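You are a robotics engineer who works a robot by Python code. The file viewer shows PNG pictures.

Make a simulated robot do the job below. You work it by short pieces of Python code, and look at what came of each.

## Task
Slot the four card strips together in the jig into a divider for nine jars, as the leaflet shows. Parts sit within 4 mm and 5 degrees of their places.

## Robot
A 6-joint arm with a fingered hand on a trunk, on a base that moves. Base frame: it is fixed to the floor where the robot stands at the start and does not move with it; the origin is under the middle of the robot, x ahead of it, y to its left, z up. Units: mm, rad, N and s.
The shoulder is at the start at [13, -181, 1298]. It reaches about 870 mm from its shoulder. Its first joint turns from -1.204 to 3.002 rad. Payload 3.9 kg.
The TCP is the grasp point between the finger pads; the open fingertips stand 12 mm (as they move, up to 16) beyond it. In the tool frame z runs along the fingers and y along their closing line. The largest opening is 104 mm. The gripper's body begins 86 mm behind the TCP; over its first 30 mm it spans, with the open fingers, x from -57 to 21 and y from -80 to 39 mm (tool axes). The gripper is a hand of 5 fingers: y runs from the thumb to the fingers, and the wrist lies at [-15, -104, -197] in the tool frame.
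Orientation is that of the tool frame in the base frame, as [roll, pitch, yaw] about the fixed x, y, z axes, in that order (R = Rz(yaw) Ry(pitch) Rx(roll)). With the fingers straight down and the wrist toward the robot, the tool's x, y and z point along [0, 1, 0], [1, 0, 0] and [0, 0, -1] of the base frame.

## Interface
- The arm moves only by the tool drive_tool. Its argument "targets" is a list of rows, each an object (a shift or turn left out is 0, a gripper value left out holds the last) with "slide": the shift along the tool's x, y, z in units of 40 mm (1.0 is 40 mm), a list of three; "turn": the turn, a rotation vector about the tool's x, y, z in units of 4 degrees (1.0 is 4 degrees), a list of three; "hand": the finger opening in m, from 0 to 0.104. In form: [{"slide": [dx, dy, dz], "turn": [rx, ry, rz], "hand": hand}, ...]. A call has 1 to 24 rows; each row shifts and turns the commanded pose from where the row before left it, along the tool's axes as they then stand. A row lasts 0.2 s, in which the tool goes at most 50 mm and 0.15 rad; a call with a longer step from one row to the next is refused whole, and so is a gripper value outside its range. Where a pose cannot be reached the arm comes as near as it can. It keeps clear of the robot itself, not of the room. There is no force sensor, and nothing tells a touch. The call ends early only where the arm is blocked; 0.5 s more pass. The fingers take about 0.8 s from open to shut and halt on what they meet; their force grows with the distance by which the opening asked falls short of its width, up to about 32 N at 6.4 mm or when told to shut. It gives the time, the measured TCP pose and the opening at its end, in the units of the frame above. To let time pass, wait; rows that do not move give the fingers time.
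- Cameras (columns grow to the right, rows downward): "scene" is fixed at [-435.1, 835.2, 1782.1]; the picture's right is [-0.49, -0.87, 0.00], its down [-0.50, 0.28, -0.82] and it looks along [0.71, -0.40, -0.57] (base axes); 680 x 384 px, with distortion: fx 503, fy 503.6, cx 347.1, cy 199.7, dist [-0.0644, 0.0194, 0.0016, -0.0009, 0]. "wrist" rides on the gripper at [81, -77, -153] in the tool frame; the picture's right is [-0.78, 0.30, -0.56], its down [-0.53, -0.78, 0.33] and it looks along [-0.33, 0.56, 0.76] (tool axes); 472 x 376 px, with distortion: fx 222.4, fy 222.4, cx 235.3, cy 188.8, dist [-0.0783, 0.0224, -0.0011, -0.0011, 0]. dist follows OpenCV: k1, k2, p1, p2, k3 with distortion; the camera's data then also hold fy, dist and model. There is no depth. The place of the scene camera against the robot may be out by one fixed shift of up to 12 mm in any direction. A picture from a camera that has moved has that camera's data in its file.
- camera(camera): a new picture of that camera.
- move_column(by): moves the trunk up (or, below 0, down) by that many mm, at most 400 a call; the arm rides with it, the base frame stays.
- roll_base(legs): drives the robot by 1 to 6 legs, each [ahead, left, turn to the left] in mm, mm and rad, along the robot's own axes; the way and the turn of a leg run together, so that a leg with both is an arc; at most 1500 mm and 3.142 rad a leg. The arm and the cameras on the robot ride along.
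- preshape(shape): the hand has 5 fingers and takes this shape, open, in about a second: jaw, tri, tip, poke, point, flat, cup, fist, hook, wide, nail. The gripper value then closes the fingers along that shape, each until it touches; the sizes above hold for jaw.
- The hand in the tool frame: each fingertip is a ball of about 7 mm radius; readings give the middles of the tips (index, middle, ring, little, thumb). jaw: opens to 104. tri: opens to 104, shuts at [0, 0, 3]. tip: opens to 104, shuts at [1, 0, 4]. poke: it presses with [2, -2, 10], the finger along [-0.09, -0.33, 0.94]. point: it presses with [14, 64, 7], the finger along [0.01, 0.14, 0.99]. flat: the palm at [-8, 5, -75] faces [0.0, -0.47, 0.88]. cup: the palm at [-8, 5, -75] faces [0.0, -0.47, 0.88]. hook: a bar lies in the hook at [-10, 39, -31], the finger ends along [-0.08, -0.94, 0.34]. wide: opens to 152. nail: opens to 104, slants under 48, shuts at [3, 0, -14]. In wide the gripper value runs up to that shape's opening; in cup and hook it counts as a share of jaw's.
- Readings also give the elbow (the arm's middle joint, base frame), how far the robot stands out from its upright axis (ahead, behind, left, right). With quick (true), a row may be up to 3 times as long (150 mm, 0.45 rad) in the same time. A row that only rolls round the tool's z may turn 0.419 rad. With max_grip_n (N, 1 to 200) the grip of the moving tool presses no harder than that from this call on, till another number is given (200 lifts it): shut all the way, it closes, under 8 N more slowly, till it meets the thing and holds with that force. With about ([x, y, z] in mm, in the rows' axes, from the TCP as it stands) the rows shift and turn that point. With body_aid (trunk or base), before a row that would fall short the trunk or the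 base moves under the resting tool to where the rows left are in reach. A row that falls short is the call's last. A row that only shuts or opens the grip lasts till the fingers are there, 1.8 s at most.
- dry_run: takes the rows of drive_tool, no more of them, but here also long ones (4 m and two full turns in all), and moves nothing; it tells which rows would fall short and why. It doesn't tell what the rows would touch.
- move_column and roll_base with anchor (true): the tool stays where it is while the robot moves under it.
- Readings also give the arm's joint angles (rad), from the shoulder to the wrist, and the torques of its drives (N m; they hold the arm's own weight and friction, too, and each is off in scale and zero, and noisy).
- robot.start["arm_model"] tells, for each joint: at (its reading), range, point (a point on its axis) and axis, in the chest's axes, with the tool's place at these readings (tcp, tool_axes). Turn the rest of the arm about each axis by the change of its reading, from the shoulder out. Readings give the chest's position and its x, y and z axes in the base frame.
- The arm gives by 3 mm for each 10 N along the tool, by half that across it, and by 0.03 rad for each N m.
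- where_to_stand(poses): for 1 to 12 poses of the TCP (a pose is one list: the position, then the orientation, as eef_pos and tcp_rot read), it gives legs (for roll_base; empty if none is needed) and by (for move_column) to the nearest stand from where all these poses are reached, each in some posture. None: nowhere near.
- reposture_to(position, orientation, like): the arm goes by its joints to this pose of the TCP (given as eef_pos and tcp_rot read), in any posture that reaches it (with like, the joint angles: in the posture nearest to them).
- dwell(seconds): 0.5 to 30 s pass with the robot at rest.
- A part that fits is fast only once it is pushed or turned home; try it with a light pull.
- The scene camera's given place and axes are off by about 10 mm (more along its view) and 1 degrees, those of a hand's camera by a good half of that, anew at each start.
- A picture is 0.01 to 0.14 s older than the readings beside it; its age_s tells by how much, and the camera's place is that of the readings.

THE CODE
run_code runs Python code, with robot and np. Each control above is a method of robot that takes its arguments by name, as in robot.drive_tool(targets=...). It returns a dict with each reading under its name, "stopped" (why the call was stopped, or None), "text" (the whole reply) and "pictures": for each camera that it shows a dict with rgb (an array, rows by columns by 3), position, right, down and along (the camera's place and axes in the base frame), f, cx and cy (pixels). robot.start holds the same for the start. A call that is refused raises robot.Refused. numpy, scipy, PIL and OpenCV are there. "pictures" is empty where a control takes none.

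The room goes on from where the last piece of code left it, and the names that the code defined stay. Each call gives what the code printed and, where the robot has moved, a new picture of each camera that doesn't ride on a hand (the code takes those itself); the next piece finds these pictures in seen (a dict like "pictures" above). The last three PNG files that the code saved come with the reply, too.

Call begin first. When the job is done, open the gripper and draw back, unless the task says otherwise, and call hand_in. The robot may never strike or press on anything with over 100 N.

Request:
begin()

```text
The code runs in /workdir/runs/start0.
t: 0.0
eef_pos: [388.0, -194.2, 1065.4]
tcp_rot: [-3.14, 0.0, 1.571]
finger_gap: 103.6
shape: jaw
fingertips: [[5.6, 58.4, 3.5], [-10.5, 58.9, 3.2], [-28.4, 59.2, 0.4], [-43.2, 57.2, -19.2], [0.4, -58.5, 1.8]]
joint angles: [0.36, 0.604, 0.0, 2.342, -2.527, 1.92, -2.709]
joint torques: [12.92, 5.26, 0.03, 2.89, 0.25, -1.06, 0.09]
elbow: [135.4, -367.9, 1051.5]
trunk travel left (down, up): [-400.0, 57.0]
robot x, y, heading: [-0.5, 0.3, -0.003]
stands out: [464.0, 284.0, 284.0, 447.0]
chest position: [-26.8, -3.6, 1297.7]
chest axes: [[0.9999, 0.0, -0.0102], [0.0, 1.0, 0.0028], [0.0102, -0.0028, 0.9999]]
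at 0 s; pictures: scene
```

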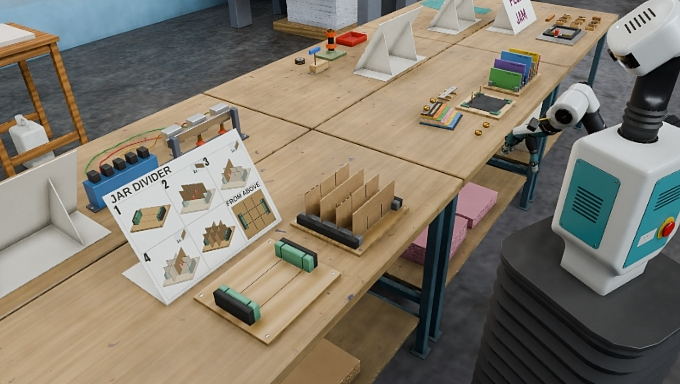

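```python
import numpy as np, cv2, os
from PIL import Image
print(robot.start.keys())
for k,v in robot.start.items():
    if k not in('pictures','text'): print(k,v)
print(robot.start['pictures'].keys())
s=robot.camera(camera='scene')
p=s['pictures']['scene']
print({k:v for k,v in p.items() if k!='rgb'})
Image.fromarray(p['rgb']).save('scene0.png')
im=Image.fromarray(p['rgb']).crop((90,120,430,360)).resize((340*4,240*4),Image.LANCZOS); im.save('scene0_big.png')
w=robot.camera(camera='wrist')['pictures']['wrist']
print({k:v for k,v in w.items() if k!='rgb'})
Image.fromarray(w['rgb']).resize((944,752),Image.LANCZOS).save('wrist0.png')
```

```text
dict_keys(['stopped', 'text', 't', 'eef_pos', 'tcp_rot', 'finger_gap', 'shape', 'fingertips', 'joint angles', 'joint torques', 'elbow', 'trunk travel left (down, up)', 'robot x, y, heading', 'stands out', 'chest position', 'chest axes', 'pictures', 'arm_model'])
stopped None
t 0.0
eef_pos [388.0, -194.2, 1065.4]
tcp_rot [-3.14, 0.0, 1.571]
finger_gap 103.6
shape jaw
fingertips [[5.6, 58.4, 3.5], [-10.5, 58.9, 3.2], [-28.4, 59.2, 0.4], [-43.2, 57.2, -19.2], [0.4, -58.5, 1.8]]
joint angles [0.36, 0.604, 0.0, 2.342, -2.527, 1.92, -2.709]
joint torques [12.92, 5.26, 0.03, 2.89, 0.25, -1.06, 0.09]
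elbow [135.4, -367.9, 1051.5]
trunk travel left (down, up) [-400.0, 57.0]
robot x, y, heading [-0.5, 0.3, -0.003]
stands out [464.0, 284.0, 284.0, 447.0]
chest position [-26.8, -3.6, 1297.7]
chest axes [[0.9999, 0.0, -0.0102], [0.0, 1.0, 0.0028], [0.0102, -0.0028, 0.9999]]
arm_model {'at': [0.35901, 0.60406, 0.0, 2.34293, -2.52706, 1.91951, -2.70805], 'range': [[-1.15192, 2.96706], [-0.40143, 2.56563], [0.0, 0.0], [0.03491, 2.51327], [-2.86234, 2.86234], [-2.00713, 2.00713], [-3.00197, 3.00197]], 'point': [[39.4, -108.0, 1.4], [39.4, -177.7, 1.6], [68.1, -234.3, -74.8], [163.2, -366.3, -242.4], [234.3, -339.9, -175.0], [310.3, -201.8, -28.6], [343.8, -202.0, -72.2]], 'axis': [[0.0, -1.0, 0.0028], [-0.9361, -0.0009, -0.3518], [0.0, 0.0, 0.0], [-0.1998, -0.8216, 0.5339], [0.4686, 0.3984, 0.7885], [-0.3329, 0.9064, -0.2601], [0.6089, -0.004, -0.7933]], 'slides': [False, False, False, False, False, False, False], 'tcp': [416.5, -187.8, -225.0], 'tool_axes': [[0.0004, 1.0, -0.0048], [1.0, -0.0003, 0.0089], [0.0089, -0.0048, -0.9999]]}
dict_keys(['scene', 'wrist'])
{'position': array([-435.1,  835.2, 1782.1]), 'right': array([-0.4895, -0.872 ,  0.    ]), 'down': array([-0.5006,  0.281 , -0.8188]), 'along': array([ 0.714 , -0.4008, -0.574 ]), 'f': 503.0, 'cx': 347.1, 'cy': 199.7, 'fy': 503.6, 'dist': array([-0.0644,  0.0194,  0.0016, -0.0009,  0.    ]), 'model': 'radial', 'age_s': 0.076}
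{'position': array([ 311.7, -110.8, 1216.5]), 'right': array([ 0.2986, -0.7756,  0.5562]), 'down': array([-0.7767, -0.5361, -0.3306]), 'along': array([ 0.5545, -0.3332, -0.7625]), 'f': 222.4, 'cx': 235.3, 'cy': 188.8, 'fy': 222.4, 'dist': array([-0.0783,  0.0224, -0.0011, -0.0011,  0.    ]), 'model': 'radial', 'age_s': 0.018}
at 0 s; pictures: scene0.png, scene0_big.png, wrist0.png
```

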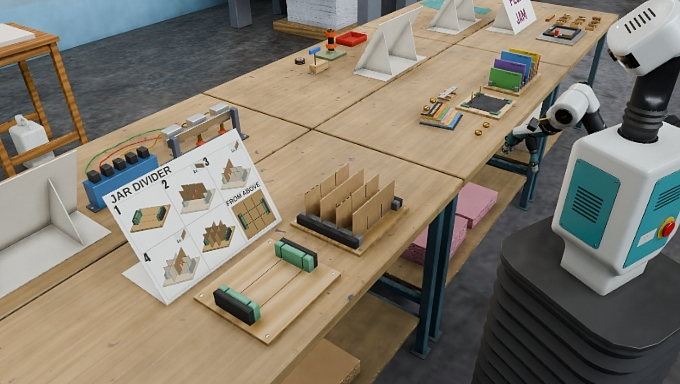

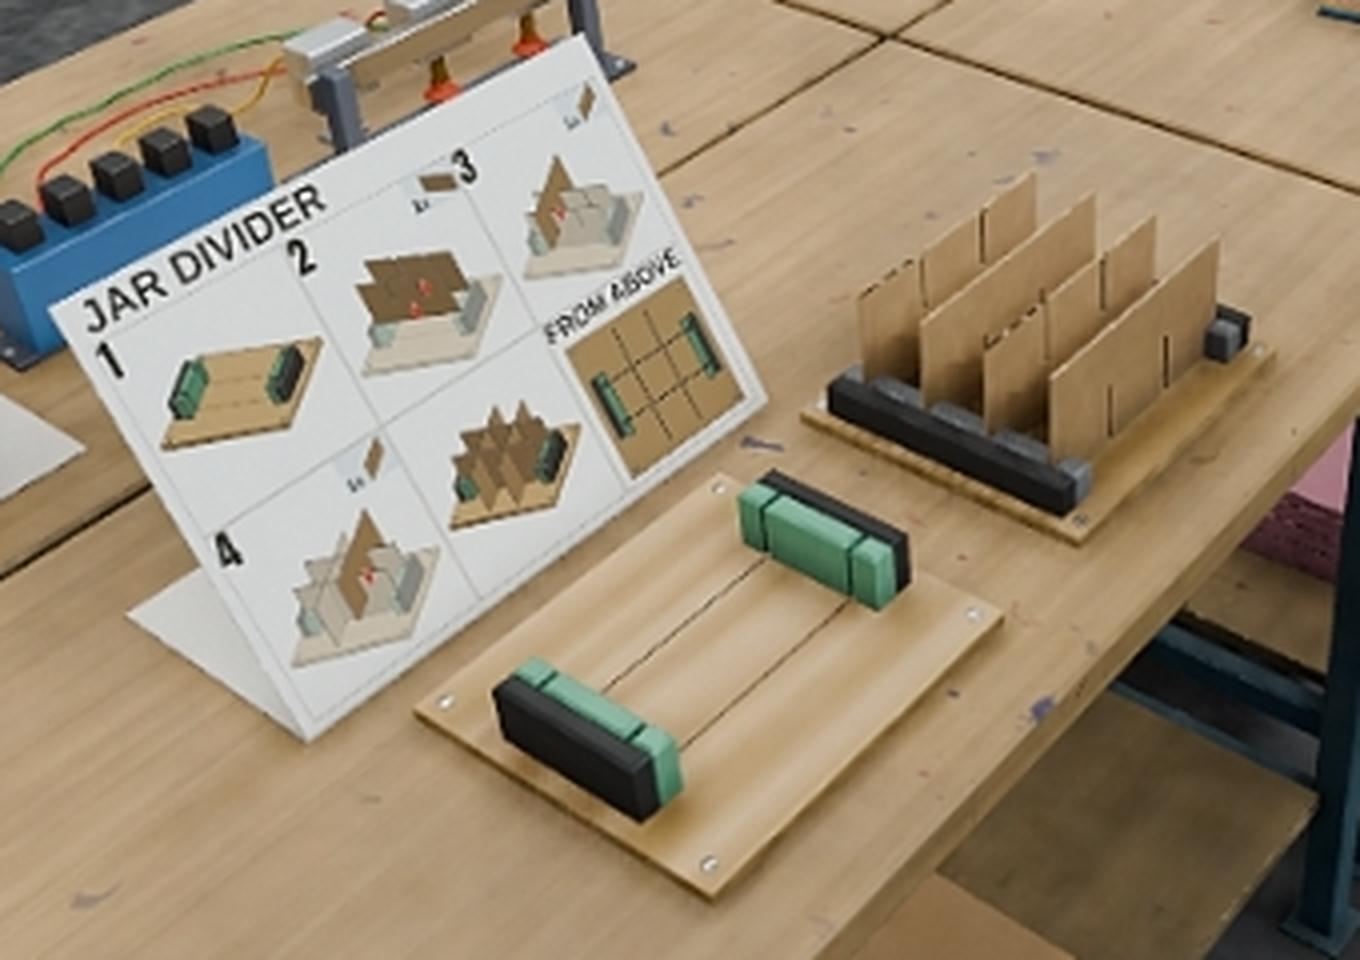

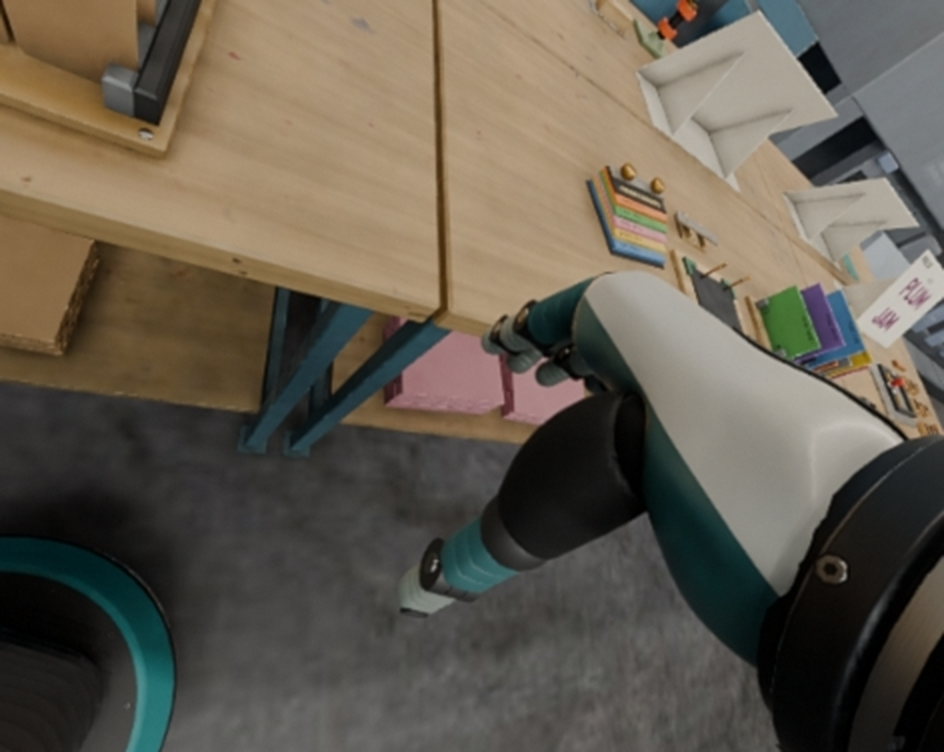

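```python
from scipy.spatial.transform import Rotation as Rot
def K_of(p): return np.array([[p['f'],0,p['cx']],[0,p.get('fy',p['f']),p['cy']],[0,0,1.]])
def Rc(p): 
    R=np.array([p['right'],p['down'],p['along']]).T
    u,s,vt=np.linalg.svd(R); return u@vt
def ray(p,uv):
    x=cv2.undistortPoints(np.array([[uv]],float),K_of(p),np.array(p['dist'],float))[0,0]
    d=Rc(p)@np.array([x[0],x[1],1.]); return np.array(p['position'],float),d/np.linalg.norm(d)
def onz(p,uv,z):
    o,d=ray(p,uv); return o+d*(z-o[2])/d[2]
def proj(p,X):
    X=np.atleast_2d(np.array(X,float)); Xc=(X-p['position'])@Rc(p)
    return cv2.projectPoints(Xc,np.zeros(3),np.zeros(3),K_of(p),np.array(p['dist'],float))[0][:,0]
def tri(obs):
    A=np.zeros((3,3));b=np.zeros(3)
    rs=[ray(p,uv) for p,uv in obs]
    for o,d in rs:
        M=np.eye(3)-np.outer(d,d);A+=M;b+=M@o
    X=np.linalg.solve(A,b)
    return X,[round(float(np.linalg.norm(np.cross(X-o,d))),1) for o,d in rs]
np.set_printoptions(precision=1,suppress=True,linewidth=160)
S0=p;W0=w
print(tri([(S0,(404.5,207.7)),(W0,(73,67))]))
print(tri([(S0,(464,180)),(W0,(220.5,153))]))
for n,uv in dict(j1=(194,297),j2=(268,343),j3=(340,274),j4=(270,238),r1=(290,224),r2=(360,255),r3=(409,207),l1=(167,304),l2=(282,220),e1=(464,180),e2=(275,384)).items():
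    print(n,onz(S0,uv,860))
```

```text
(array([563.2,  76.2, 885.4]), [3.6, 3.6])
(array([ 612.1, -201.4,  871.1]), [3.9, 3.9])
j1 [529.1 735.8 860. ]
j2 [304.5 626.8 860. ]
j3 [423.4 374.7 860. ]
j4 [653.1 479.3 860. ]
r1 [685.2 402.1 860. ]
r2 [462.7 290.4 860. ]
r3 [582.3  41.7 860. ]
l1 [538.2 801.6 860. ]
l2 [715.1 415.1 860. ]
e1 [ 619.2 -212.2  860. ]
e2 [196.6 654.9 860. ]
at 0 s; pictures: none, as the robot has not moved
```

```python
for n,uv in dict(j1=(194,297),j2=(268,343),j3=(340,274),j4=(270,238),r1=(290,224),r2=(360,255),r3=(409,207)).items():
    print(n,onz(S0,uv,885))
for n,uv in dict(l1=(167,304),l2=(282,220),e1=(464,180),e2=(275,384)).items():
    print(n,onz(S0,uv,873))
th=0.453
U=np.array([np.cos(th),np.sin(th),0]);V=np.array([-np.sin(th),np.cos(th),0]);Z=np.array([0,0,1.])
jc=(onz(S0,(194,297),885)+onz(S0,(340,274),885))/2; rc=(onz(S0,(290,224),885)+onz(S0,(409,207),885))/2
print(jc,jc@U,jc@V,rc,rc@U,rc@V)
poses=[]
for z in (960,1100):
    for du in (-70,70):
        q=rc+du*U; poses.append([q[0],q[1],z,np.pi,0,th+np.pi/2])
    q=jc+35*U; poses.append([q[0],q[1],z,np.pi,0,th+np.pi/2])
    for dv in (-35,35):
        q=jc+dv*V; poses.append([q[0],q[1],z,np.pi,0,th+np.pi])
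r=robot.where_to_stand(poses=[[float(a) for a in q] for q in poses]); print(r['text'])
```

```text
j1 [503.  738.5 885. ]
j2 [284.4 632.4 885. ]
j3 [400.1 387.2 885. ]
j4 [623.6 489.  885. ]
r1 [654.8 413.8 885. ]
r2 [438.3 305.1 885. ]
r3 [554.7  63.2 885. ]
l1 [524.4 802.1 873. ]
l2 [698.9 421.1 873. ]
e1 [ 604.3 -197.4  873. ]
e2 [187.7 657.4 873. ]
[451.6 562.9 885. ] 652.37139705107 308.4582451446869 [604.8 238.5 885. ] 648.1518272614784 -50.22261316488505
legs: [[75.0, 75.0, 0.0], [0.0, 0.0, 1.047]]
by: 0.0
at 0 s; pictures: scene
```

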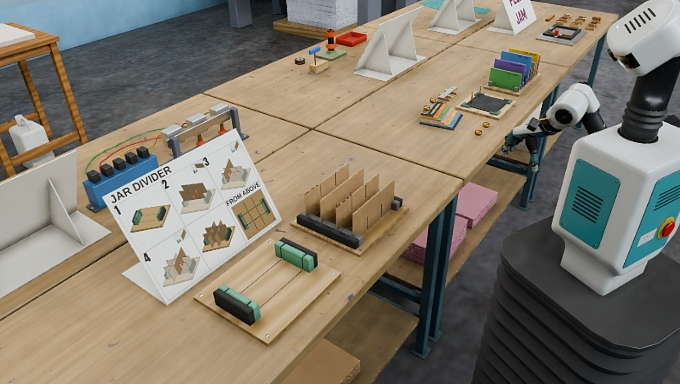

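```python
from scipy.optimize import least_squares
AM=robot.start['arm_model']
q_at=np.array(AM['at']);RNG=np.array(AM['range']);PT=np.array(AM['point']);AX=np.array(AM['axis'],float)
def fk(q):
    R=np.eye(3);t=np.zeros(3);pts=[]
    for i in range(7):
        pts.append(R@PT[i]+t)
        if i==2: continue
        a=AX[i]/np.linalg.norm(AX[i]);Ri=Rot.from_rotvec(a*(q[i]-q_at[i])).as_matrix()
        t=t+R@(PT[i]-Ri@PT[i]);R=R@Ri
    return R@np.array(AM['tcp'])+t,R@np.array(AM['tool_axes']).T,pts
idx=[0,1,3,4,5,6]
def ik(P,R,q0):
    def f(x):
        q=np.zeros(7);q[idx]=x;p_,R_,_=fk(q)
        return np.r_[p_-P,200*Rot.from_matrix(Rot.from_matrix(R_).as_matrix()@R.T).as_rotvec()]
    x0=np.clip(np.array(q0)[idx],RNG[idx,0]+1e-3,RNG[idx,1]-1e-3)
    s=least_squares(f,x0,bounds=(RNG[idx,0],RNG[idx,1]),max_nfev=40)
    q=np.zeros(7);q[idx]=s.x;return q,np.linalg.norm(s.fun)
def Rz(a): return Rot.from_euler('z',a).as_matrix()
def Rrpy(r): return Rot.from_euler('xyz',r).as_matrix()
np.set_printoptions(precision=2)
def test(bu,bv,hd,dz=0):
    B=bu*U+bv*V;Rb=Rz(th+hd);C=B+Rb@np.array([-26.8,-3.6,1297.7+dz])
    print('stand',bu,bv,hd,dz)
    for name,(u_,v_,z_,yaw) in dict(rackN=(590,-50,965,1.571),rackF=(710,-50,965,1.571),rackNup=(590,-50,1090,1.571),jigF=(690,308,965,1.571),jigFup=(690,308,1090,1.571),crossL=(652,343,965,3.142),crossLup=(652,343,1090,3.142),crossR=(652,273,965,3.142),crossRup=(652,273,1090,3.142)).items():
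        P=u_*U+v_*V+z_*Z;R=Rrpy([np.pi,0,th+yaw])
        q,e=ik(Rb.T@(P-C),Rb.T@R,q_at)
        print('  ',name,q[idx],round(e,1),'elbow',(Rb@fk(q)[2][3]+C).round())
print(RNG[idx].T)
test(120,300,0);test(120,300,0.3);test(120,200,0.5)
```

```text
[[-1.15 -0.4   0.03 -2.86 -2.01 -3.  ]
 [ 2.97  2.57  2.51  2.86  2.01  3.  ]]
stand 120 300 0 0
   rackN [ 0.16  0.91  1.74 -2.29  1.2  -3.  ] 0.0 elbow [ 238.  -44. 1105.]
   rackF [ 0.47  0.6   1.48 -2.64  1.25 -3.  ] 44.0 elbow [ 284.   62. 1069.]
   rackNup [ 0.41  1.02  1.82 -2.15  1.47 -2.93] 0.0 elbow [ 278.  -47. 1153.]
   jigF [ 0.51 -0.04  1.52 -2.86  1.42 -3.  ] 78.5 elbow [ 231.  260. 1026.]
   jigFup [ 0.73 -0.05  1.62 -2.86  1.71 -3.  ] 72.6 elbow [ 278.  286. 1073.]
   crossL [ 0.57 -0.05  1.63 -2.48  1.82 -3.  ] 289.2 elbow [ 243.  268. 1037.]
   crossLup [ 0.77 -0.04  1.68 -2.3   1.99 -3.  ] 249.1 elbow [ 288.  286. 1082.]
   crossR [ 0.47  0.16  1.83 -2.33  1.76 -3.  ] 286.0 elbow [ 248.  192. 1022.]
   crossRup [ 0.72  0.14  1.82 -2.17  1.97 -3.  ] 246.3 elbow [ 302.  226. 1073.]
stand 120 300 0.3 0
   rackN [-0.47  1.7   1.79 -2.13  0.75 -2.22] 47.7 elbow [ 368.   -9. 1326.]
   rackF [ 0.07  1.18  1.44 -2.09  0.95 -2.93] 0.0 elbow [ 347.    1. 1177.]
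   rackNup [ 0.02  1.64  1.77 -1.86  1.26 -2.57] 67.1 elbow [ 357.  -22. 1322.]
   jigF [ 0.42  0.27  1.74 -2.86  1.52 -2.84] 41.8 elbow [ 285.  242. 1021.]
   jigFup [ 0.66  0.28  1.84 -2.86  1.85 -2.81] 37.1 elbow [ 331.  282. 1066.]
   crossL [ 0.23  0.51  2.07 -2.31  1.44 -3.  ] 227.8 elbow [ 290.  146. 1025.]
   crossLup [ 0.58  0.43  1.99 -2.14  1.77 -3.  ] 195.5 elbow [ 344.  226. 1065.]
   crossR [-1.    2.57  1.66 -1.98 -0.67 -2.74] 92.3 elbow [ 415.  238. 1425.]
   crossRup [-0.68  2.57  1.74 -2.33 -0.7  -2.27] 85.7 elbow [ 376.  202. 1498.]
stand 120 200 0.5 0
   rackN [-0.61  1.88  2.16 -2.51  1.06 -1.41] 56.0 elbow [ 480.   22. 1366.]
   rackF [-0.43  1.68  1.67 -2.1   0.69 -2.15] 9.3 elbow [ 468.  -19. 1320.]
   rackNup [-0.03  1.74  2.14 -2.06  1.47 -1.97] 79.6 elbow [ 459.  -26. 1356.]
   jigF [ 0.44  0.32  1.72 -2.86  1.55 -2.67] 55.8 elbow [ 353.  208. 1027.]
   jigFup [ 0.66  0.33  1.83 -2.86  1.87 -2.65] 50.6 elbow [ 389.  252. 1072.]
   crossL [ 0.27  0.46  1.99 -2.4   1.43 -3.  ] 198.2 elbow [ 357.  141. 1021.]
   crossLup [ 0.57  0.45  1.96 -2.22  1.7  -3.  ] 169.4 elbow [ 400.  205. 1064.]
   crossR [-1.    2.57  1.69 -1.82 -0.58 -2.75] 78.0 elbow [ 466.  236. 1426.]
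   crossRup [ 0.38  0.8   2.13 -2.09  1.44 -3.  ] 157.5 elbow [ 435.   91. 1097.]
at 0 s; pictures: none, as the robot has not moved
```

```python
q_fl=np.array([0.36,0.6,0,2.0,0.61,-1.5,0.43])
def test(bu,bv,hd,dz=0,q0=q_fl,cy=3.142):
    B=bu*U+bv*V;Rb=Rz(th+hd);C=B+Rb@np.array([-26.8,-3.6,1297.7+dz])
    print('stand',bu,bv,hd,dz)
    for name,(u_,v_,z_,yaw) in dict(rackN=(590,-50,965,1.571),rackF=(710,-50,965,1.571),rackNup=(590,-50,1090,1.571),jigF=(690,308,965,1.571),jigFup=(690,308,1090,1.571),crossL=(652,343,965,cy),crossLup=(652,343,1090,cy),crossR=(652,273,965,cy),crossRup=(652,273,1090,cy)).items():
        P=u_*U+v_*V+z_*Z;R=Rrpy([np.pi,0,th+yaw])
        q,e=ik(Rb.T@(P-C),Rb.T@R,q0)
        el=(Rb@fk(q)[2][3]+C)
        print('  ',name,q[idx],round(e,1),'elbow uvz',round(el@U),round(el@V),round(el[2]))
test(120,300,0);test(120,300,0.3);test(120,200,0.4);test(110,50,0.6)
```

```text
stand 120 300 0 0
   rackN [ 0.14  0.57  2.01  0.5  -1.45  0.23] 0.0 elbow uvz 203 -60 1028
   rackF [ 0.56  0.32  1.48  0.32 -1.4  -0.03] 0.0 elbow uvz 325 14 1049
   rackNup [ 0.38  0.7   2.13  0.69 -1.74  0.36] 0.0 elbow uvz 254 -96 1077
   jigF [ 0.62 -0.4   1.36 -0.23 -1.43  0.08] 55.1 elbow uvz 334 247 1069
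   jigFup [ 0.85 -0.4   1.43 -0.19 -1.75  0.11] 62.2 elbow uvz 381 248 1120
   crossL [ 0.74 -0.38  1.26  0.37 -1.85 -1.2 ] 0.0 elbow uvz 362 240 1092
   crossLup [ 0.92 -0.39  1.34  0.44 -2.01 -1.02] 18.8 elbow uvz 394 244 1137
   crossR [ 0.72 -0.23  1.36  0.51 -1.94 -1.21] 0.0 elbow uvz 367 193 1076
   crossRup [ 0.86 -0.2   1.45  0.66 -2.01 -1.  ] 38.3 elbow uvz 399 183 1111
stand 120 300 0.3 0
   rackN [-0.48  1.34  2.11  0.54 -1.07  1.1 ] 51.2 elbow uvz 273 -180 1220
   rackF [ 0.02  1.    1.77  0.71 -1.12  0.52] 0.0 elbow uvz 300 -126 1121
   rackNup [ 0.02  1.39  2.16  0.98 -1.55  0.88] 73.1 elbow uvz 312 -172 1243
   jigF [ 0.44 -0.3   1.67 -0.47 -1.47  0.23] 0.0 elbow uvz 311 271 1025
   jigFup [ 0.68 -0.32  1.75 -0.51 -1.78  0.15] 0.0 elbow uvz 364 296 1073
   crossL [ 0.58 -0.03  1.61  0.63 -1.9  -0.96] 0.0 elbow uvz 380 200 1039
   crossLup [ 0.72  0.05  1.77  0.85 -2.01 -0.71] 25.9 elbow uvz 421 184 1071
   crossR [ 0.52  0.18  1.7   0.84 -1.9  -0.92] 0.0 elbow uvz 383 129 1032
   crossRup [ 0.67  0.29  1.85  1.1  -2.01 -0.65] 17.3 elbow uvz 425 104 1070
stand 120 200 0.4 0
   rackN [-0.53  1.22  2.32  0.32 -1.25  1.28] 29.6 elbow uvz 294 -261 1187
   rackF [-0.02  0.9   1.94  0.52 -1.28  0.71] 0.0 elbow uvz 327 -192 1094
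   rackNup [-0.01  1.17  2.46  0.66 -1.82  1.09] 52.9 elbow uvz 347 -232 1170
   jigF [ 0.5  -0.39  1.51 -0.64 -1.41  0.39] 0.0 elbow uvz 311 222 1045
   jigFup [ 0.73 -0.4   1.59 -0.62 -1.72  0.29] 5.9 elbow uvz 360 245 1092
   crossL [ 0.63 -0.15  1.52  0.47 -1.81 -0.91] 0.0 elbow uvz 383 166 1052
   crossLup [ 0.81 -0.14  1.63  0.54 -2.01 -0.73] 11.2 elbow uvz 421 180 1094
   crossR [ 0.55  0.03  1.67  0.65 -1.87 -0.87] 0.0 elbow uvz 388 105 1032
   crossRup [ 0.7   0.11  1.81  0.85 -2.01 -0.63] 18.9 elbow uvz 434 96 1068
stand 110 50 0.6 0
   rackN [-0.26  0.61  2.4   0.09 -1.64  0.94] 0.0 elbow uvz 295 -273 1030
   rackF [ 0.06  0.64  2.01  0.23 -1.53  0.79] 0.0 elbow uvz 373 -231 1037
   rackNup [ 0.08  0.89  2.51  0.52 -2.01  1.12] 20.3 elbow uvz 407 -280 1096
   jigF [ 0.7  -0.36  1.14 -0.72 -1.37  0.74] 0.0 elbow uvz 340 128 1080
   jigFup [ 0.88 -0.38  1.24 -0.7  -1.63  0.61] 0.0 elbow uvz 364 154 1127
   crossL [ 0.78 -0.17  1.22  0.37 -1.57 -0.8 ] 0.0 elbow uvz 400 94 1089
   crossLup [ 0.95 -0.17  1.33  0.38 -1.82 -0.67] 0.0 elbow uvz 424 114 1134
   crossR [ 0.65 -0.05  1.47  0.48 -1.7  -0.78] 0.0 elbow uvz 399 46 1054
   crossRup [ 0.84 -0.05  1.58  0.52 -1.95 -0.63] 0.0 elbow uvz 434 70 1101
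at 0 s; pictures: none, as the robot has not moved
```

```python
import time
def margin(bu,bv,hd,dz,cy=3.142,q0=q_fl):
    B=bu*U+bv*V;Rb=Rz(th+hd);C=B+Rb@np.array([-26.8,-3.6,1297.7+dz]);m=9
    for (u_,v_,z_,yaw) in [(590,-50,960,1.571),(710,-50,960,1.571),(590,-50,1080,1.571),(690,308,960,1.571),(690,308,1080,1.571),(652,343,960,cy),(652,343,1080,cy),(652,273,1080,cy)]:
        P=u_*U+v_*V+z_*Z;R=Rrpy([np.pi,0,th+yaw])
        q,e=ik(Rb.T@(P-C),Rb.T@R,q0)
        if e>0.5: return -e
        m=min(m,np.min(np.minimum(q[idx]-RNG[idx,0],RNG[idx,1]-q[idx])))
    return m
t0=time.time();res=[]
for bu in (40,80,120):
  for bv in (50,120,190,260):
    for hd in (0.3,0.5,0.7,0.9):
        res.append((round(margin(bu,bv,hd,50),2),bu,bv,hd))
  print(time.time()-t0)
res.sort(reverse=True);print(res[:12])
```

```text
1.6847357749938965
3.1363401412963867
4.48224949836731
[(np.float64(0.03), 40, 190, 0.3), (np.float64(-2.47), 80, 50, 0.5), (np.float64(-3.69), 40, 120, 0.5), (np.float64(-4.2), 40, 190, 0.5), (np.float64(-5.63), 40, 260, 0.3), (np.float64(-8.8), 120, 260, 0.3), (np.float64(-10.59), 120, 190, 0.3), (np.float64(-10.63), 40, 50, 0.5), (np.float64(-13.44), 80, 190, 0.3), (np.float64(-15.03), 120, 50, 0.5), (np.float64(-15.4), 80, 120, 0.5), (np.float64(-17.46), 40, 120, 0.3)]
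at 0 s; pictures: none, as the robot has not moved
```

```python
for cy in (3.142,0.0):
  res=[]
  for bu in (0,40,80,120):
    for bv in (50,120,190,260,330,400):
      for hd in (-0.3,-0.1,0.1,0.3):
        res.append((round(float(margin(bu,bv,hd,50,cy)),2),bu,bv,hd))
  res.sort(reverse=True);print(cy,res[:8])
test(40,190,0.3,50)
```

```text
3.142 [(0.07, 40, 400, 0.1), (0.06, 40, 330, 0.1), (0.03, 40, 190, 0.3), (0.0, 80, 330, 0.1), (-0.94, 0, 330, 0.1), (-0.95, 0, 330, 0.3), (-0.96, 80, 400, -0.1), (-1.32, 0, 120, -0.1)]
0.0 [(-0.94, 0, 330, 0.1), (-0.95, 0, 330, 0.3), (-0.96, 80, 400, -0.1), (-1.32, 0, 120, -0.1), (-1.55, 40, 400, 0.1), (-1.67, 40, 190, -0.3), (-3.09, 40, 260, 0.1), (-3.13, 0, 50, -0.1)]
stand 40 190 0.3 50
   rackN [ 0.04  0.56  1.92  0.3  -1.33  0.48] 0.0 elbow uvz 196 -135 1070
   rackF [ 0.47  0.41  1.38  0.25 -1.23  0.22] 0.0 elbow uvz 301 -59 1093
   rackNup [ 0.19  0.76  2.12  0.51 -1.62  0.61] 0.0 elbow uvz 245 -176 1120
   jigF [ 0.74 -0.33  0.92 -0.57 -1.12  0.56] 0.0 elbow uvz 296 193 1138
   jigFup [ 0.86 -0.37  1.11 -0.54 -1.42  0.44] 0.0 elbow uvz 313 210 1172
   crossL [ 0.99 -0.16  0.69  0.5  -1.41 -1.16] 0.0 elbow uvz 366 156 1194
   crossLup [ 1.05 -0.18  0.98  0.5  -1.71 -0.98] 0.0 elbow uvz 372 163 1212
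   crossR [ 0.85 -0.05  0.95  0.57 -1.57 -1.17] 0.0 elbow uvz 358 115 1155
   crossRup [ 0.95 -0.05  1.18  0.6  -1.84 -0.98] 0.0 elbow uvz 375 122 1183
at 0 s; pictures: none, as the robot has not moved
```

```python
def show(r):
    print('stopped',r.get('stopped'),'t',r['t'],'pos',r['eef_pos'],'rot',r['tcp_rot'],'gap',r['finger_gap'],'q',r['joint angles'])
r=robot.move_column(by=50);show(r)
try:
    r=robot.reposture_to(position=[390,-194,1130],orientation=[3.1416,0,1.571],like=[0.36,0.6,0,2.2,0.61,-1.85,0.43]);show(r);print(r['text'])
except robot.Refused as e: print('refused',e)
```

```text
stopped None t 1.3 pos [387.7, -193.7, 1114.2] rot [-3.138, -0.002, 1.571] gap 103.6 q [0.351, 0.597, 0.0, 2.335, -2.534, 1.918, -2.716]
stopped None t 2.6 pos [389.3, -195.2, 1128.5] rot [-3.14, -0.002, 1.571] gap 103.6 q [0.407, 0.595, 0.0, 2.33, -2.512, 1.963, -2.712]
t: 2.6
eef_pos: [389.3, -195.2, 1128.5]
tcp_rot: [-3.14, -0.002, 1.571]
finger_gap: 103.6
shape: jaw
fingertips: [[5.6, 58.4, 3.5], [-10.5, 58.9, 3.2], [-28.4, 59.2, 0.4], [-43.2, 57.2, -19.2], [0.4, -58.5, 1.8]]
joint angles: [0.407, 0.595, 0.0, 2.33, -2.512, 1.963, -2.712]
joint torques: [14.05, 4.28, 0.08, 3.43, 0.16, -0.94, 0.16]
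elbow: [146.6, -366.6, 1107.6]
trunk travel left (down, up): [-450.0, 7.0]
robot x, y, heading: [-0.5, 0.3, -0.003]
stands out: [466.0, 284.0, 284.0, 445.0]
chest position: [-28.3, -3.8, 1345.9]
chest axes: [[1.0, 0.0, -0.0009], [0.0, 1.0, 0.0027], [0.0009, -0.0027, 1.0]]
at 3 s; pictures: scene
```

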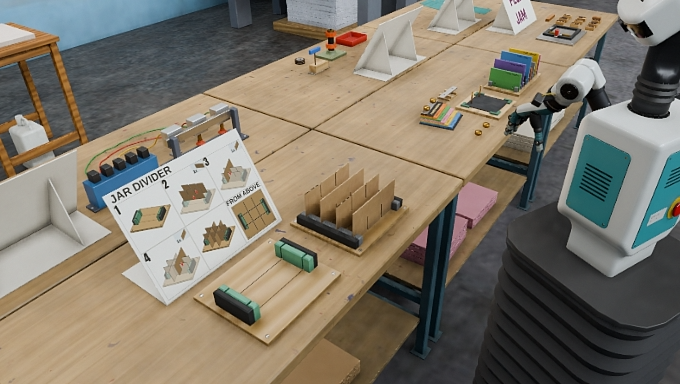

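```python
def chest(r): return np.array(r['chest position']),np.array(r['chest axes']).T
def ikw(P,R,r,q0=q_fl):
    C,Rb=chest(r); return ik(Rb.T@(np.array(P)-C),Rb.T@R,q0)
for P in ([390,-194,1130],[450,-194,1120],[520,-194,1120],[520,-250,1120]):
    print(P,ikw(P,Rrpy([np.pi,0,1.571]),r))
```

```text
[390, -194, 1130] (array([ 0.37, -0.37,  0.  ,  2.39, -0.43, -2.01, -0.32]), np.float64(14.77717211130999))
[450, -194, 1120] (array([ 0.46, -0.19,  0.  ,  2.19, -0.21, -2.  , -0.12]), np.float64(3.2688307586884294e-13))
[520, -194, 1120] (array([ 0.59, -0.14,  0.  ,  1.94, -0.14, -1.87, -0.05]), np.float64(3.2797406313769374e-13))
[520, -250, 1120] (array([ 0.57,  0.09,  0.  ,  1.96,  0.09, -1.88,  0.03]), np.float64(5.634886663019164e-13))
at 3 s; pictures: none, as the robot has not moved
```

```python
q,e=ikw([500,-230,1130],Rrpy([np.pi,0,1.571]),r);print(q,e)
try:
    r=robot.reposture_to(position=[500,-230,1130],orientation=[3.1416,0,1.571],like=[float(a) for a in q]);show(r);print(r['text'])
except robot.Refused as e: print('refused',e)
```

```text
[ 0.56  0.01  0.    2.03  0.01 -1.95  0.  ] 2.2273118586501515e-13
stopped None t 10.7 pos [500.2, -229.8, 1130.4] rot [-3.141, 0.001, 1.573] gap 103.6 q [0.571, -0.009, 0.0, 2.032, -0.012, -1.955, -0.009]
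t: 10.7
eef_pos: [500.2, -229.8, 1130.4]
tcp_rot: [-3.141, 0.001, 1.573]
finger_gap: 103.6
shape: jaw
fingertips: [[5.6, 58.4, 3.5], [-10.5, 58.9, 3.2], [-28.4, 59.2, 0.4], [-43.2, 57.2, -19.2], [0.4, -58.5, 1.8]]
joint angles: [0.571, -0.009, 0.0, 2.032, -0.012, -1.955, -0.009]
joint torques: [19.33, 0.45, -0.22, 4.82, -0.64, 0.85, 0.02]
elbow: [215.1, -176.0, 1085.7]
trunk travel left (down, up): [-450.0, 7.0]
robot x, y, heading: [-0.5, 0.3, -0.003]
stands out: [577.0, 284.0, 284.0, 292.0]
chest position: [-27.9, -4.1, 1346.0]
chest axes: [[1.0, 0.0, -0.0014], [0.0, 1.0, 0.0022], [0.0014, -0.0022, 1.0]]
at 11 s; pictures: scene
```

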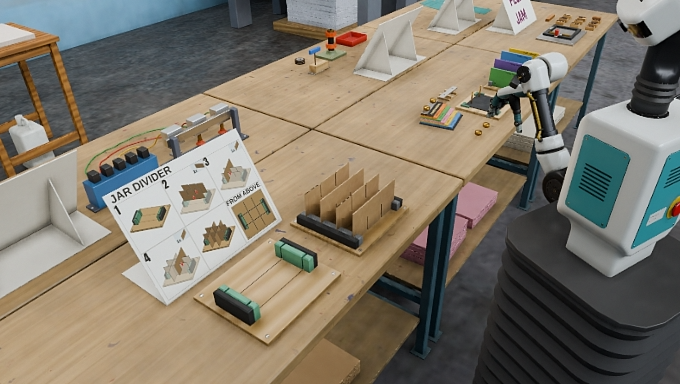

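```python
res=[]
for bu in (20,40,60):
  for bv in (200,250,300,350,400):
    for hd in (0.05,0.12,0.2,0.28):
        res.append((round(float(margin(bu,bv,hd,48)),2),bu,bv,hd))
res.sort(reverse=True);print(res[:14])
test(40,300,0.2,48)
```

```text
[(0.15, 20, 350, 0.12), (0.14, 20, 300, 0.2), (0.13, 20, 300, 0.28), (0.13, 20, 250, 0.28), (0.12, 20, 350, 0.2), (0.1, 40, 300, 0.2), (0.1, 40, 250, 0.28), (0.09, 40, 400, 0.05), (0.09, 40, 350, 0.12), (0.09, 20, 400, 0.2), (0.07, 40, 350, 0.2), (0.06, 40, 400, 0.12), (0.05, 60, 300, 0.2), (0.05, 40, 350, 0.05)]
stand 40 300 0.2 48
   rackN [ 0.06  0.75  1.77  0.55 -1.17  0.36] 0.0 elbow uvz 177 -87 1108
   rackF [ 0.59  0.49  1.16  0.41 -1.14  0.  ] 0.0 elbow uvz 304 8 1123
   rackNup [ 0.15  1.01  1.96  0.77 -1.36  0.52] 0.0 elbow uvz 200 -139 1179
   jigF [ 0.65 -0.26  1.13 -0.41 -1.18  0.33] 0.0 elbow uvz 284 252 1111
   jigFup [ 0.8  -0.29  1.3  -0.41 -1.49  0.25] 0.0 elbow uvz 312 268 1147
   crossL [ 0.9  -0.09  0.87  0.57 -1.58 -1.25] 0.0 elbow uvz 355 207 1166
   crossLup [ 0.99 -0.09  1.11  0.6  -1.85 -1.06] 0.0 elbow uvz 369 212 1192
   crossR [ 0.84  0.04  0.98  0.67 -1.67 -1.28] 0.0 elbow uvz 353 164 1150
   crossRup [ 0.95  0.05  1.2   0.72 -1.93 -1.07] 0.0 elbow uvz 372 165 1179
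at 11 s; pictures: none, as the robot has not moved
```

```python
r=robot.roll_base(legs=[[-95,276,0],[0,0,0.666]]);print(r['text'])
def wpic(name=None,scale=2):
    rr=robot.camera(camera='wrist');w=rr['pictures']['wrist'];w['eef']=np.array(rr['eef_pos']) if 'eef_pos' in rr else None
    w['rot']=np.array(rr['tcp_rot']) if 'tcp_rot' in rr else None
    w['r']={k:v for k,v in rr.items() if k!='pictures'}
    if name: Image.fromarray(w['rgb']).resize((472*scale,376*scale),Image.LANCZOS).save(name+'.png')
    return w
W1=wpic('w1');print(W1['r'])
```

```text
t: 14.7
eef_pos: [439.4, 407.6, 1129.8]
tcp_rot: [-3.139, 0.002, 2.235]
finger_gap: 103.6
shape: jaw
fingertips: [[5.6, 58.4, 3.5], [-10.5, 58.9, 3.2], [-28.4, 59.2, 0.4], [-43.2, 57.2, -19.2], [0.4, -58.5, 1.8]]
joint angles: [0.571, -0.005, 0.0, 2.032, -0.007, -1.957, -0.005]
joint torques: [18.14, 1.46, -0.39, 5.51, -0.49, 1.05, 0.16]
elbow: [183.8, 267.9, 1086.6]
trunk travel left (down, up): [-450.0, 7.0]
robot x, y, heading: [-95.1, 278.3, 0.662]
stands out: [577.0, 293.0, 286.0, 292.0]
chest position: [-117.5, 259.9, 1345.6]
chest axes: [[0.787, 0.617, -0.0017], [-0.617, 0.787, 0.0018], [0.0024, -0.0004, 1.0]]
{'stopped': None, 'text': 'taken', 'taken': ''}
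at 15 s; pictures: scene, w1.png
```

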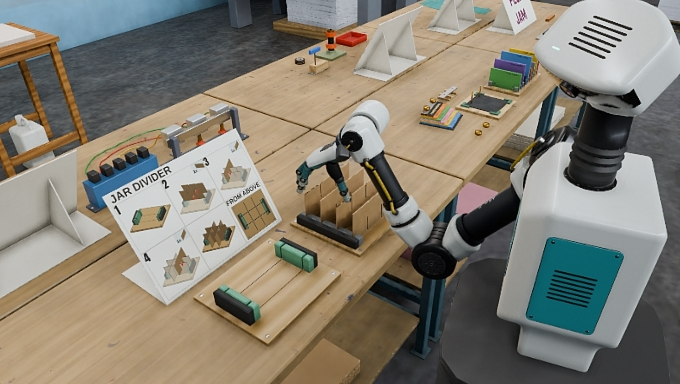

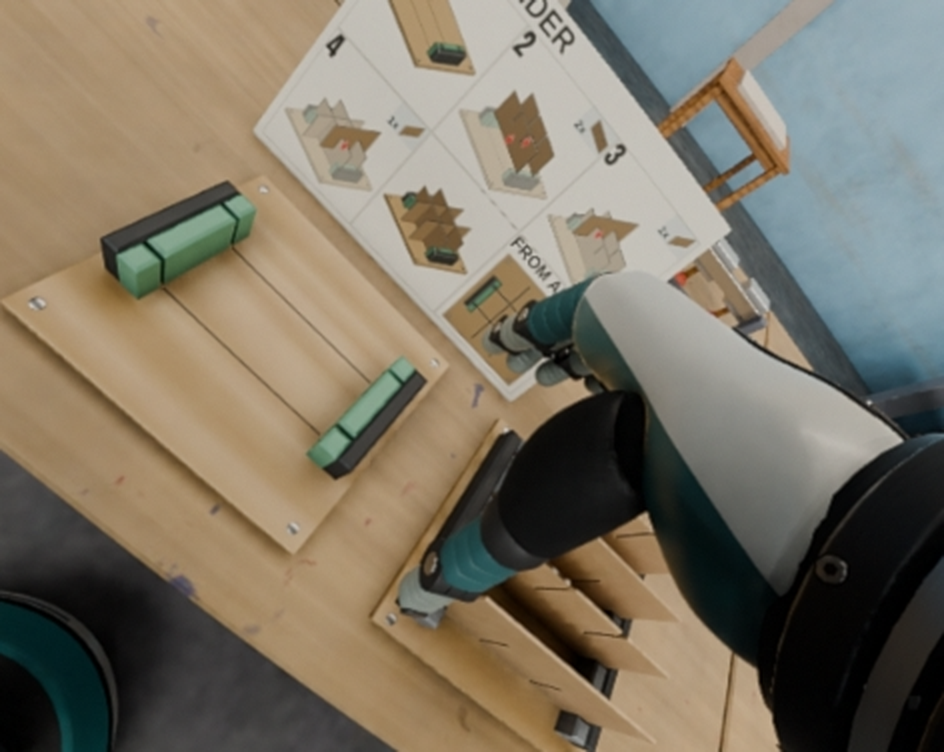

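```python
ST={'r':r}
def upd(r): ST['r']=r; return r
def cur():
    r=ST['r'];return np.array(r['eef_pos'],float),Rrpy(r['tcp_rot'])
def W(u,v,z): return u*U+v*V+z*Z
def T(P): P=np.array(P);return np.stack([P@U,P@V,P@Z],-1)
def Rd(yaw_deg,rx=0,ry=0):  # tool down; yaw 0: tool y along table u
    return Rrpy([np.pi,0,th+np.pi/2+np.radians(yaw_deg)])@Rot.from_euler('xy',[rx,ry],degrees=True).as_matrix()
def rows_to(P0,R0,P1,R1,step=30,astep=0.1,hand=None):
    rv=Rot.from_matrix(R0.T@R1).as_rotvec()
    n=int(max(1,np.ceil(np.linalg.norm(P1-P0)/step),np.ceil(np.linalg.norm(rv)/astep)))
    rows=[];R=R0.copy()
    for i in range(n):
        row={'slide':[float(a) for a in R.T@(P1-P0)/n/40],'turn':[float(a) for a in np.degrees(rv)/n/4]}
        if hand is not None: row['hand']=hand/1000
        rows.append(row);R=R@Rot.from_rotvec(rv/n).as_matrix()
    return rows
def state():
    P,R=cur();r=ST['r'];e=Rot.from_matrix(Rd(0).T@R)
    return 'uvz %s yaw %.2f tilt(u,v) %s gap %.1f q %s stop %s'%(T(P).round(1),np.degrees(np.arctan2(R[:,1]@V,R[:,1]@U)),np.degrees(T(R[:,2])[:2]).round(2),r['finger_gap'],np.array(r['joint angles'])[idx],r.get('stopped'))
def goto(P1,R1=None,step=30,astep=0.1,hand=None,dry=True,quiet=False,**kw):
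    P0,R0=cur()
    if R1 is None: R1=R0
    rows=rows_to(P0,R0,np.array(P1,float),R1,step,astep,hand)
    if dry:
        d=robot.dry_run(targets=rows_to(P0,R0,np.array(P1,float),R1,max(step,np.linalg.norm(P1-P0)/20),max(astep,0.2)))
        ST['dry']=d
        if 'short' in d['text'] and not ok_dry(d):
            print('DRY:',d['text']);return None
    for i in range(0,len(rows),24):
        r=upd(robot.drive_tool(targets=rows[i:i+24],**kw))
        if r.get('stopped'): break
    if not quiet or r.get('stopped'): print(state())
    return r
P0,R0=cur();print(state())
d=robot.dry_run(targets=rows_to(P0,R0,W(600,400,1130),Rd(20)));print(d)
d=robot.dry_run(targets=rows_to(P0,R0,W(1100,400,1130),Rd(20)));print(d)
```

```text
uvz [ 573.5  174.2 1129.8] yaw 12.10 tilt(u,v) [-0.12 -0.14] gap 103.6 q [ 0.57 -0.01  2.03 -0.01 -1.96 -0.01] stop None
{'stopped': None, 'text': "would fall short: row 3, 4, 5, 6, 7, 8 (row 3: the arm would meet the robot's body; short by 9.0 mm and 0.0 rad; no clear posture reaches the last pose from here; it does with the base -71.0 mm ahead and 71.0 to the left; it does with the tool turned by [-0.017, 0.524, 0.0] rad about the base axes; with body_aid the robot looks for a place from which the rows are in reach)\nfingertips at the last pose, as now bent (base frame): [[400.0, 666.0, 1127.0], [413.0, 655.0, 1126.0], [425.0, 643.0, 1130.0], [435.0, 631.0, 1149.0], [323.0, 578.0, 1128.0]]", 'would fall short': "row 3, 4, 5, 6, 7, 8 (row 3: the arm would meet the robot's body; short by 9.0 mm and 0.0 rad; no clear posture reaches the last pose from here; it does with the base -71.0 mm ahead and 71.0 to the left; it does with the tool turned by [-0.017, 0.524, 0.0] rad about the base axes; with body_aid the robot looks for a place from which the rows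 are in reach)", 'fingertips at the last pose, as now bent (base frame)': [[400.0, 666.0, 1127.0], [413.0, 655.0, 1126.0], [425.0, 643.0, 1130.0], [435.0, 631.0, 1149.0], [323.0, 578.0, 1128.0]], 'pictures': {}}
{'stopped': None, 'text': 'would fall short: row 10, 11, 12, 13, 14, 15, 16, 17, 18, 19, 20 (row 10: the arm is stretched; short by 28.0 mm and 0.0 rad; no clear posture reaches the last pose from here; it does with the base 450.0 mm ahead and 0.0 to the left; with body_aid the robot looks for a place from which the rows are in reach)\nfingertips at the last pose, as now bent (base frame): [[850.0, 885.0, 1129.0], [863.0, 874.0, 1128.0], [875.0, 862.0, 1132.0], [884.0, 850.0, 1150.0], [773.0, 797.0, 1129.0]]', 'would fall short': 'row 10, 11, 12, 13, 14, 15, 16, 17, 18, 19, 20 (row 10: the arm is stretched; short by 28.0 mm and 0.0 rad; no clear posture reaches the last pose from here; it does with the base 450.0 mm ahead and 0.0 to the left; with body_aid the robot looks for a place from which the rows are in reach)', 'fingertips at the last pose, as now bent (base frame)': [[850.0, 885.0, 1129.0], [863.0, 874.0, 1128.0], [875.0, 862.0, 1132.0], [884.0, 850.0, 1150.0], [773.0, 797.0, 1129.0]], 'pictures': {}}
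at 15 s; pictures: scene
```

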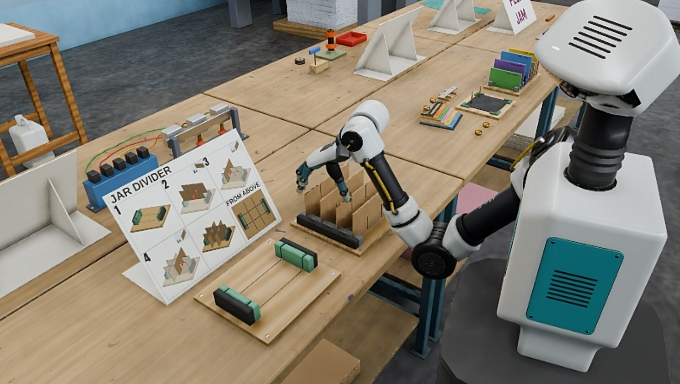

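```python
def dry(path):
    P0,R0=cur();rows=[]
    for P1,R1 in path:
        rows+=rows_to(P0,R0,P1,R1,120,0.5);P0,R0=P1,R1
    d=robot.dry_run(targets=rows);return d['would fall short']
def goto(P1,R1=None,step=30,astep=0.1,hand=None,check=True,quiet=False,**kw):
    P0,R0=cur()
    if R1 is None: R1=R0
    P1=np.array(P1,float)
    if check:
        d=dry([(P1,R1)])
        if d not in OKS: print('DRY:',d);return None
    rows=rows_to(P0,R0,P1,R1,step,astep,hand)
    for i in range(0,len(rows),24):
        r=upd(robot.drive_tool(targets=rows[i:i+24],**kw))
        if r.get('stopped'): break
    if not quiet or r.get('stopped'): print(state())
    return r
ok=dry([(W(580,170,1120),Rd(10))]);print(repr(ok));OKS=[ok]
for nm,path in dict(jigF=[(W(690,200,1080),Rd(0)),(W(690,308,1080),Rd(0)),(W(690,308,960),Rd(0))],
  jigN=[(W(620,200,1080),Rd(0)),(W(620,308,1080),Rd(0)),(W(620,308,960),Rd(0))],
  cross=[(W(652,200,1080),Rd(0)),(W(652,343,1080),Rd(90)),(W(652,343,960),Rd(90))],
  crossR=[(W(652,200,1080),Rd(0)),(W(652,273,1080),Rd(90)),(W(652,273,960),Rd(90))],
  rackN=[(W(590,-50,1080),Rd(0)),(W(590,-50,960),Rd(0))],rackF=[(W(710,-50,1080),Rd(0)),(W(710,-50,960),Rd(0))]).items():
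    print(nm,dry(path))
```

```text
Traceback (most recent call last):
  File "code14", line 20, in <module>
    ok=dry([(W(580,170,1120),Rd(10))]);print(repr(ok));OKS=[ok]
  File "code14", line 6, in dry
    d=robot.dry_run(targets=rows);return d['would fall short']
                                         ~^^^^^^^^^^^^^^^^^^^^
KeyError: 'would fall short'
at 15 s; pictures: scene
```

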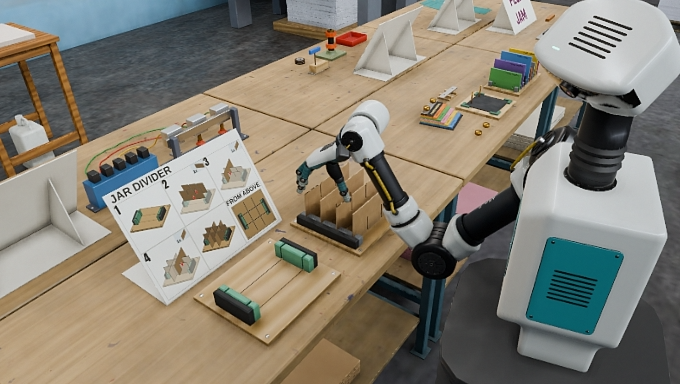

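```python
def dry(path):
    P0,R0=cur();rows=[]
    for P1,R1 in path:
        rows+=rows_to(P0,R0,P1,R1,120,0.5);P0,R0=P1,R1
    d=robot.dry_run(targets=rows);ST['dry']=d;return d.get('would fall short')
OKS=[None]
print(dry([(W(580,170,1120),Rd(10))]),ST['dry']['text'])
for nm,path in dict(jigF=[(W(690,200,1080),Rd(0)),(W(690,308,1080),Rd(0)),(W(690,308,960),Rd(0))],
  jigN=[(W(620,200,1080),Rd(0)),(W(620,308,1080),Rd(0)),(W(620,308,960),Rd(0))],
  cross=[(W(652,200,1080),Rd(0)),(W(652,343,1080),Rd(90)),(W(652,343,960),Rd(90))],
  crossR=[(W(652,200,1080),Rd(0)),(W(652,273,1080),Rd(90)),(W(652,273,960),Rd(90))],
  rackN=[(W(590,-50,1080),Rd(0)),(W(590,-50,960),Rd(0))],rackF=[(W(710,-50,1080),Rd(0)),(W(710,-50,960),Rd(0))]).items():
    print(nm,dry(path))
```

```text
None every row is in reach
fingertips at the last pose, as now bent (base frame): [[490.0, 444.0, 1117.0], [501.0, 431.0, 1116.0], [511.0, 417.0, 1120.0], [518.0, 404.0, 1139.0], [399.0, 370.0, 1118.0]]
jigF None
jigN row 2, 3 (row 2: the arm would meet the robot's body; short by 64.0 mm and 0.0 rad; no clear posture reaches the last pose from here; it does with the base 0.0 mm ahead and 100.0 to the left; it does with the tool turned by [0.122, -0.227, 0.0] rad about the base axes; with body_aid the robot looks for a place from which the rows are in reach)
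cross None
crossR None
rackN None
rackF None
at 15 s; pictures: scene
```

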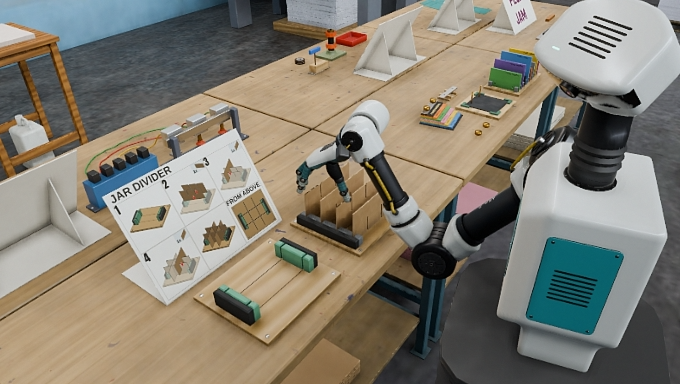

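```python
def test(bu,bv,hd,dz=48,q0=q_fl,cy=3.142):
    B=bu*U+bv*V;Rb=Rz(th+hd);C=B+Rb@np.array([-26.8,-3.6,1297.7+dz])
    print('stand',bu,bv,hd,dz)
    for name,(u_,v_,z_,yaw) in dict(rackN=(590,-50,965,1.571),rackF=(710,-50,965,1.571),rackNup=(590,-50,1080,1.571),jigN=(620,308,965,1.571),jigNup=(620,308,1080,1.571),jigFup=(690,308,1080,1.571),crossL=(652,343,965,cy),crossLup=(652,343,1080,cy),crossRup=(652,273,1080,cy)).items():
        P=u_*U+v_*V+z_*Z;R=Rrpy([np.pi,0,th+yaw])
        q,e=ik(Rb.T@(P-C),Rb.T@R,q0)
        print('  ',name,q[idx],round(e,1))
test(35,292,0.21);test(30,380,0.2);test(20,350,0.28);test(20,400,0.2)
```

```text
stand 35 292 0.21 48
   rackN [ 0.07  0.73  1.77  0.53 -1.18  0.36] 0.0
   rackF [ 0.6   0.49  1.15  0.4  -1.14  0.01] 0.0
   rackNup [ 0.16  0.96  1.94  0.73 -1.37  0.51] 0.0
   jigN [ 0.45 -0.37  1.43 -0.51 -1.27  0.26] 0.0
   jigNup [ 0.62 -0.4   1.57 -0.52 -1.56  0.17] 2.4
   jigFup [ 0.8  -0.29  1.26 -0.41 -1.45  0.27] 0.0
   crossL [ 0.93 -0.09  0.81  0.57 -1.55 -1.25] 0.0
   crossLup [ 1.   -0.09  1.06  0.59 -1.81 -1.07] 0.0
   crossRup [ 0.95  0.05  1.16  0.71 -1.89 -1.09] 0.0
stand 30 380 0.2 48
   rackN [ 0.06  0.92  1.59  0.78 -1.01  0.25] 0.0
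   rackF [ 0.75  0.59  0.84  0.56 -1.04 -0.22] 0.0
   rackNup [ 0.03  1.24  1.76  1.   -1.07  0.44] 0.0
   jigN [ 0.42 -0.17  1.56 -0.29 -1.35  0.19] 0.0
   jigNup [ 0.59 -0.19  1.71 -0.31 -1.65  0.13] 0.0
   jigFup [ 0.76 -0.11  1.39 -0.23 -1.52  0.19] 0.0
   crossL [ 0.89  0.06  0.89  0.68 -1.65 -1.31] 0.0
   crossLup [ 0.97  0.07  1.13  0.73 -1.89 -1.12] 0.0
   crossRup [ 0.95  0.22  1.15  0.84 -1.93 -1.16] 0.0
stand 20 350 0.28 48
   rackN [-0.11  1.04  1.67  0.77 -0.92  0.46] 0.0
   rackF [ 0.62  0.66  0.99  0.58 -1.06 -0.08] 0.0
   rackNup [-0.19  1.47  1.8   1.06 -0.9   0.67] 12.1
   jigN [ 0.42 -0.14  1.55 -0.31 -1.35  0.27] 0.0
   jigNup [ 0.59 -0.16  1.69 -0.32 -1.66  0.19] 0.0
   jigFup [ 0.76 -0.08  1.38 -0.24 -1.52  0.25] 0.0
   crossL [ 0.88  0.1   0.92  0.7  -1.62 -1.26] 0.0
   crossLup [ 0.96  0.11  1.14  0.74 -1.86 -1.07] 0.0
   crossRup [ 0.92  0.26  1.19  0.87 -1.91 -1.1 ] 0.0
stand 20 400 0.2 48
   rackN [ 0.12  0.92  1.49  0.82 -1.01  0.16] 0.0
   rackF [ 0.91  0.59  0.57  0.57 -0.96 -0.36] 0.0
   rackNup [ 0.13  1.18  1.67  1.   -1.12  0.32] 0.0
   jigN [ 0.43 -0.11  1.55 -0.23 -1.35  0.19] 0.0
   jigNup [ 0.6  -0.12  1.69 -0.24 -1.66  0.14] 0.0
   jigFup [ 0.77 -0.06  1.36 -0.18 -1.51  0.18] 0.0
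   crossL [ 0.94  0.1   0.79  0.7  -1.63 -1.37] 0.0
   crossLup [ 1.    0.11  1.05  0.75 -1.88 -1.16] 0.0
   crossRup [ 0.99  0.25  1.05  0.85 -1.92 -1.22] 0.0
at 15 s; pictures: none, as the robot has not moved
```

```python
r=upd(robot.roll_base(legs=[[12,85,0]]));print(state(),r['robot x, y, heading'])
for nm,path in dict(jigF=[(W(690,200,1080),Rd(0)),(W(690,308,1080),Rd(0)),(W(690,308,960),Rd(0))],
  jigN=[(W(620,200,1080),Rd(0)),(W(615,318,1080),Rd(0)),(W(615,318,950),Rd(0))],
  cross=[(W(652,200,1080),Rd(0)),(W(652,343,1080),Rd(90)),(W(652,343,950),Rd(90))],
  crossR=[(W(652,200,1080),Rd(0)),(W(652,273,1080),Rd(90)),(W(652,273,950),Rd(90))],
  rackN=[(W(590,-50,1080),Rd(0)),(W(590,-50,950),Rd(0))],rackF=[(W(710,-50,1080),Rd(0)),(W(710,-50,950),Rd(0))]).items():
    print(nm,dry(path))
PICS={}
def wpic(name,scale=2,save=True):
    w=robot.camera(camera='wrist')['pictures']['wrist'];w['P'],w['R']=cur();w['r']=ST['r'];PICS[name]=w
    Image.fromarray(w['rgb']).save('raw_'+name+'.tif')
    if save: Image.fromarray(w['rgb']).resize((472*scale,376*scale),Image.LANCZOS).save(name+'.png')
    return w
w=wpic('a1')
```

```text
uvz [ 567.8  258.  1129.9] yaw 12.10 tilt(u,v) [-0.08 -0.08] gap 103.6 q [ 0.57  0.    2.03  0.   -1.96  0.  ] stop None [-137.4, 352.3, 0.663]
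jigF None
jigN None
cross None
crossR None
rackN None
rackF None
at 17 s; pictures: scene, a1.png
```

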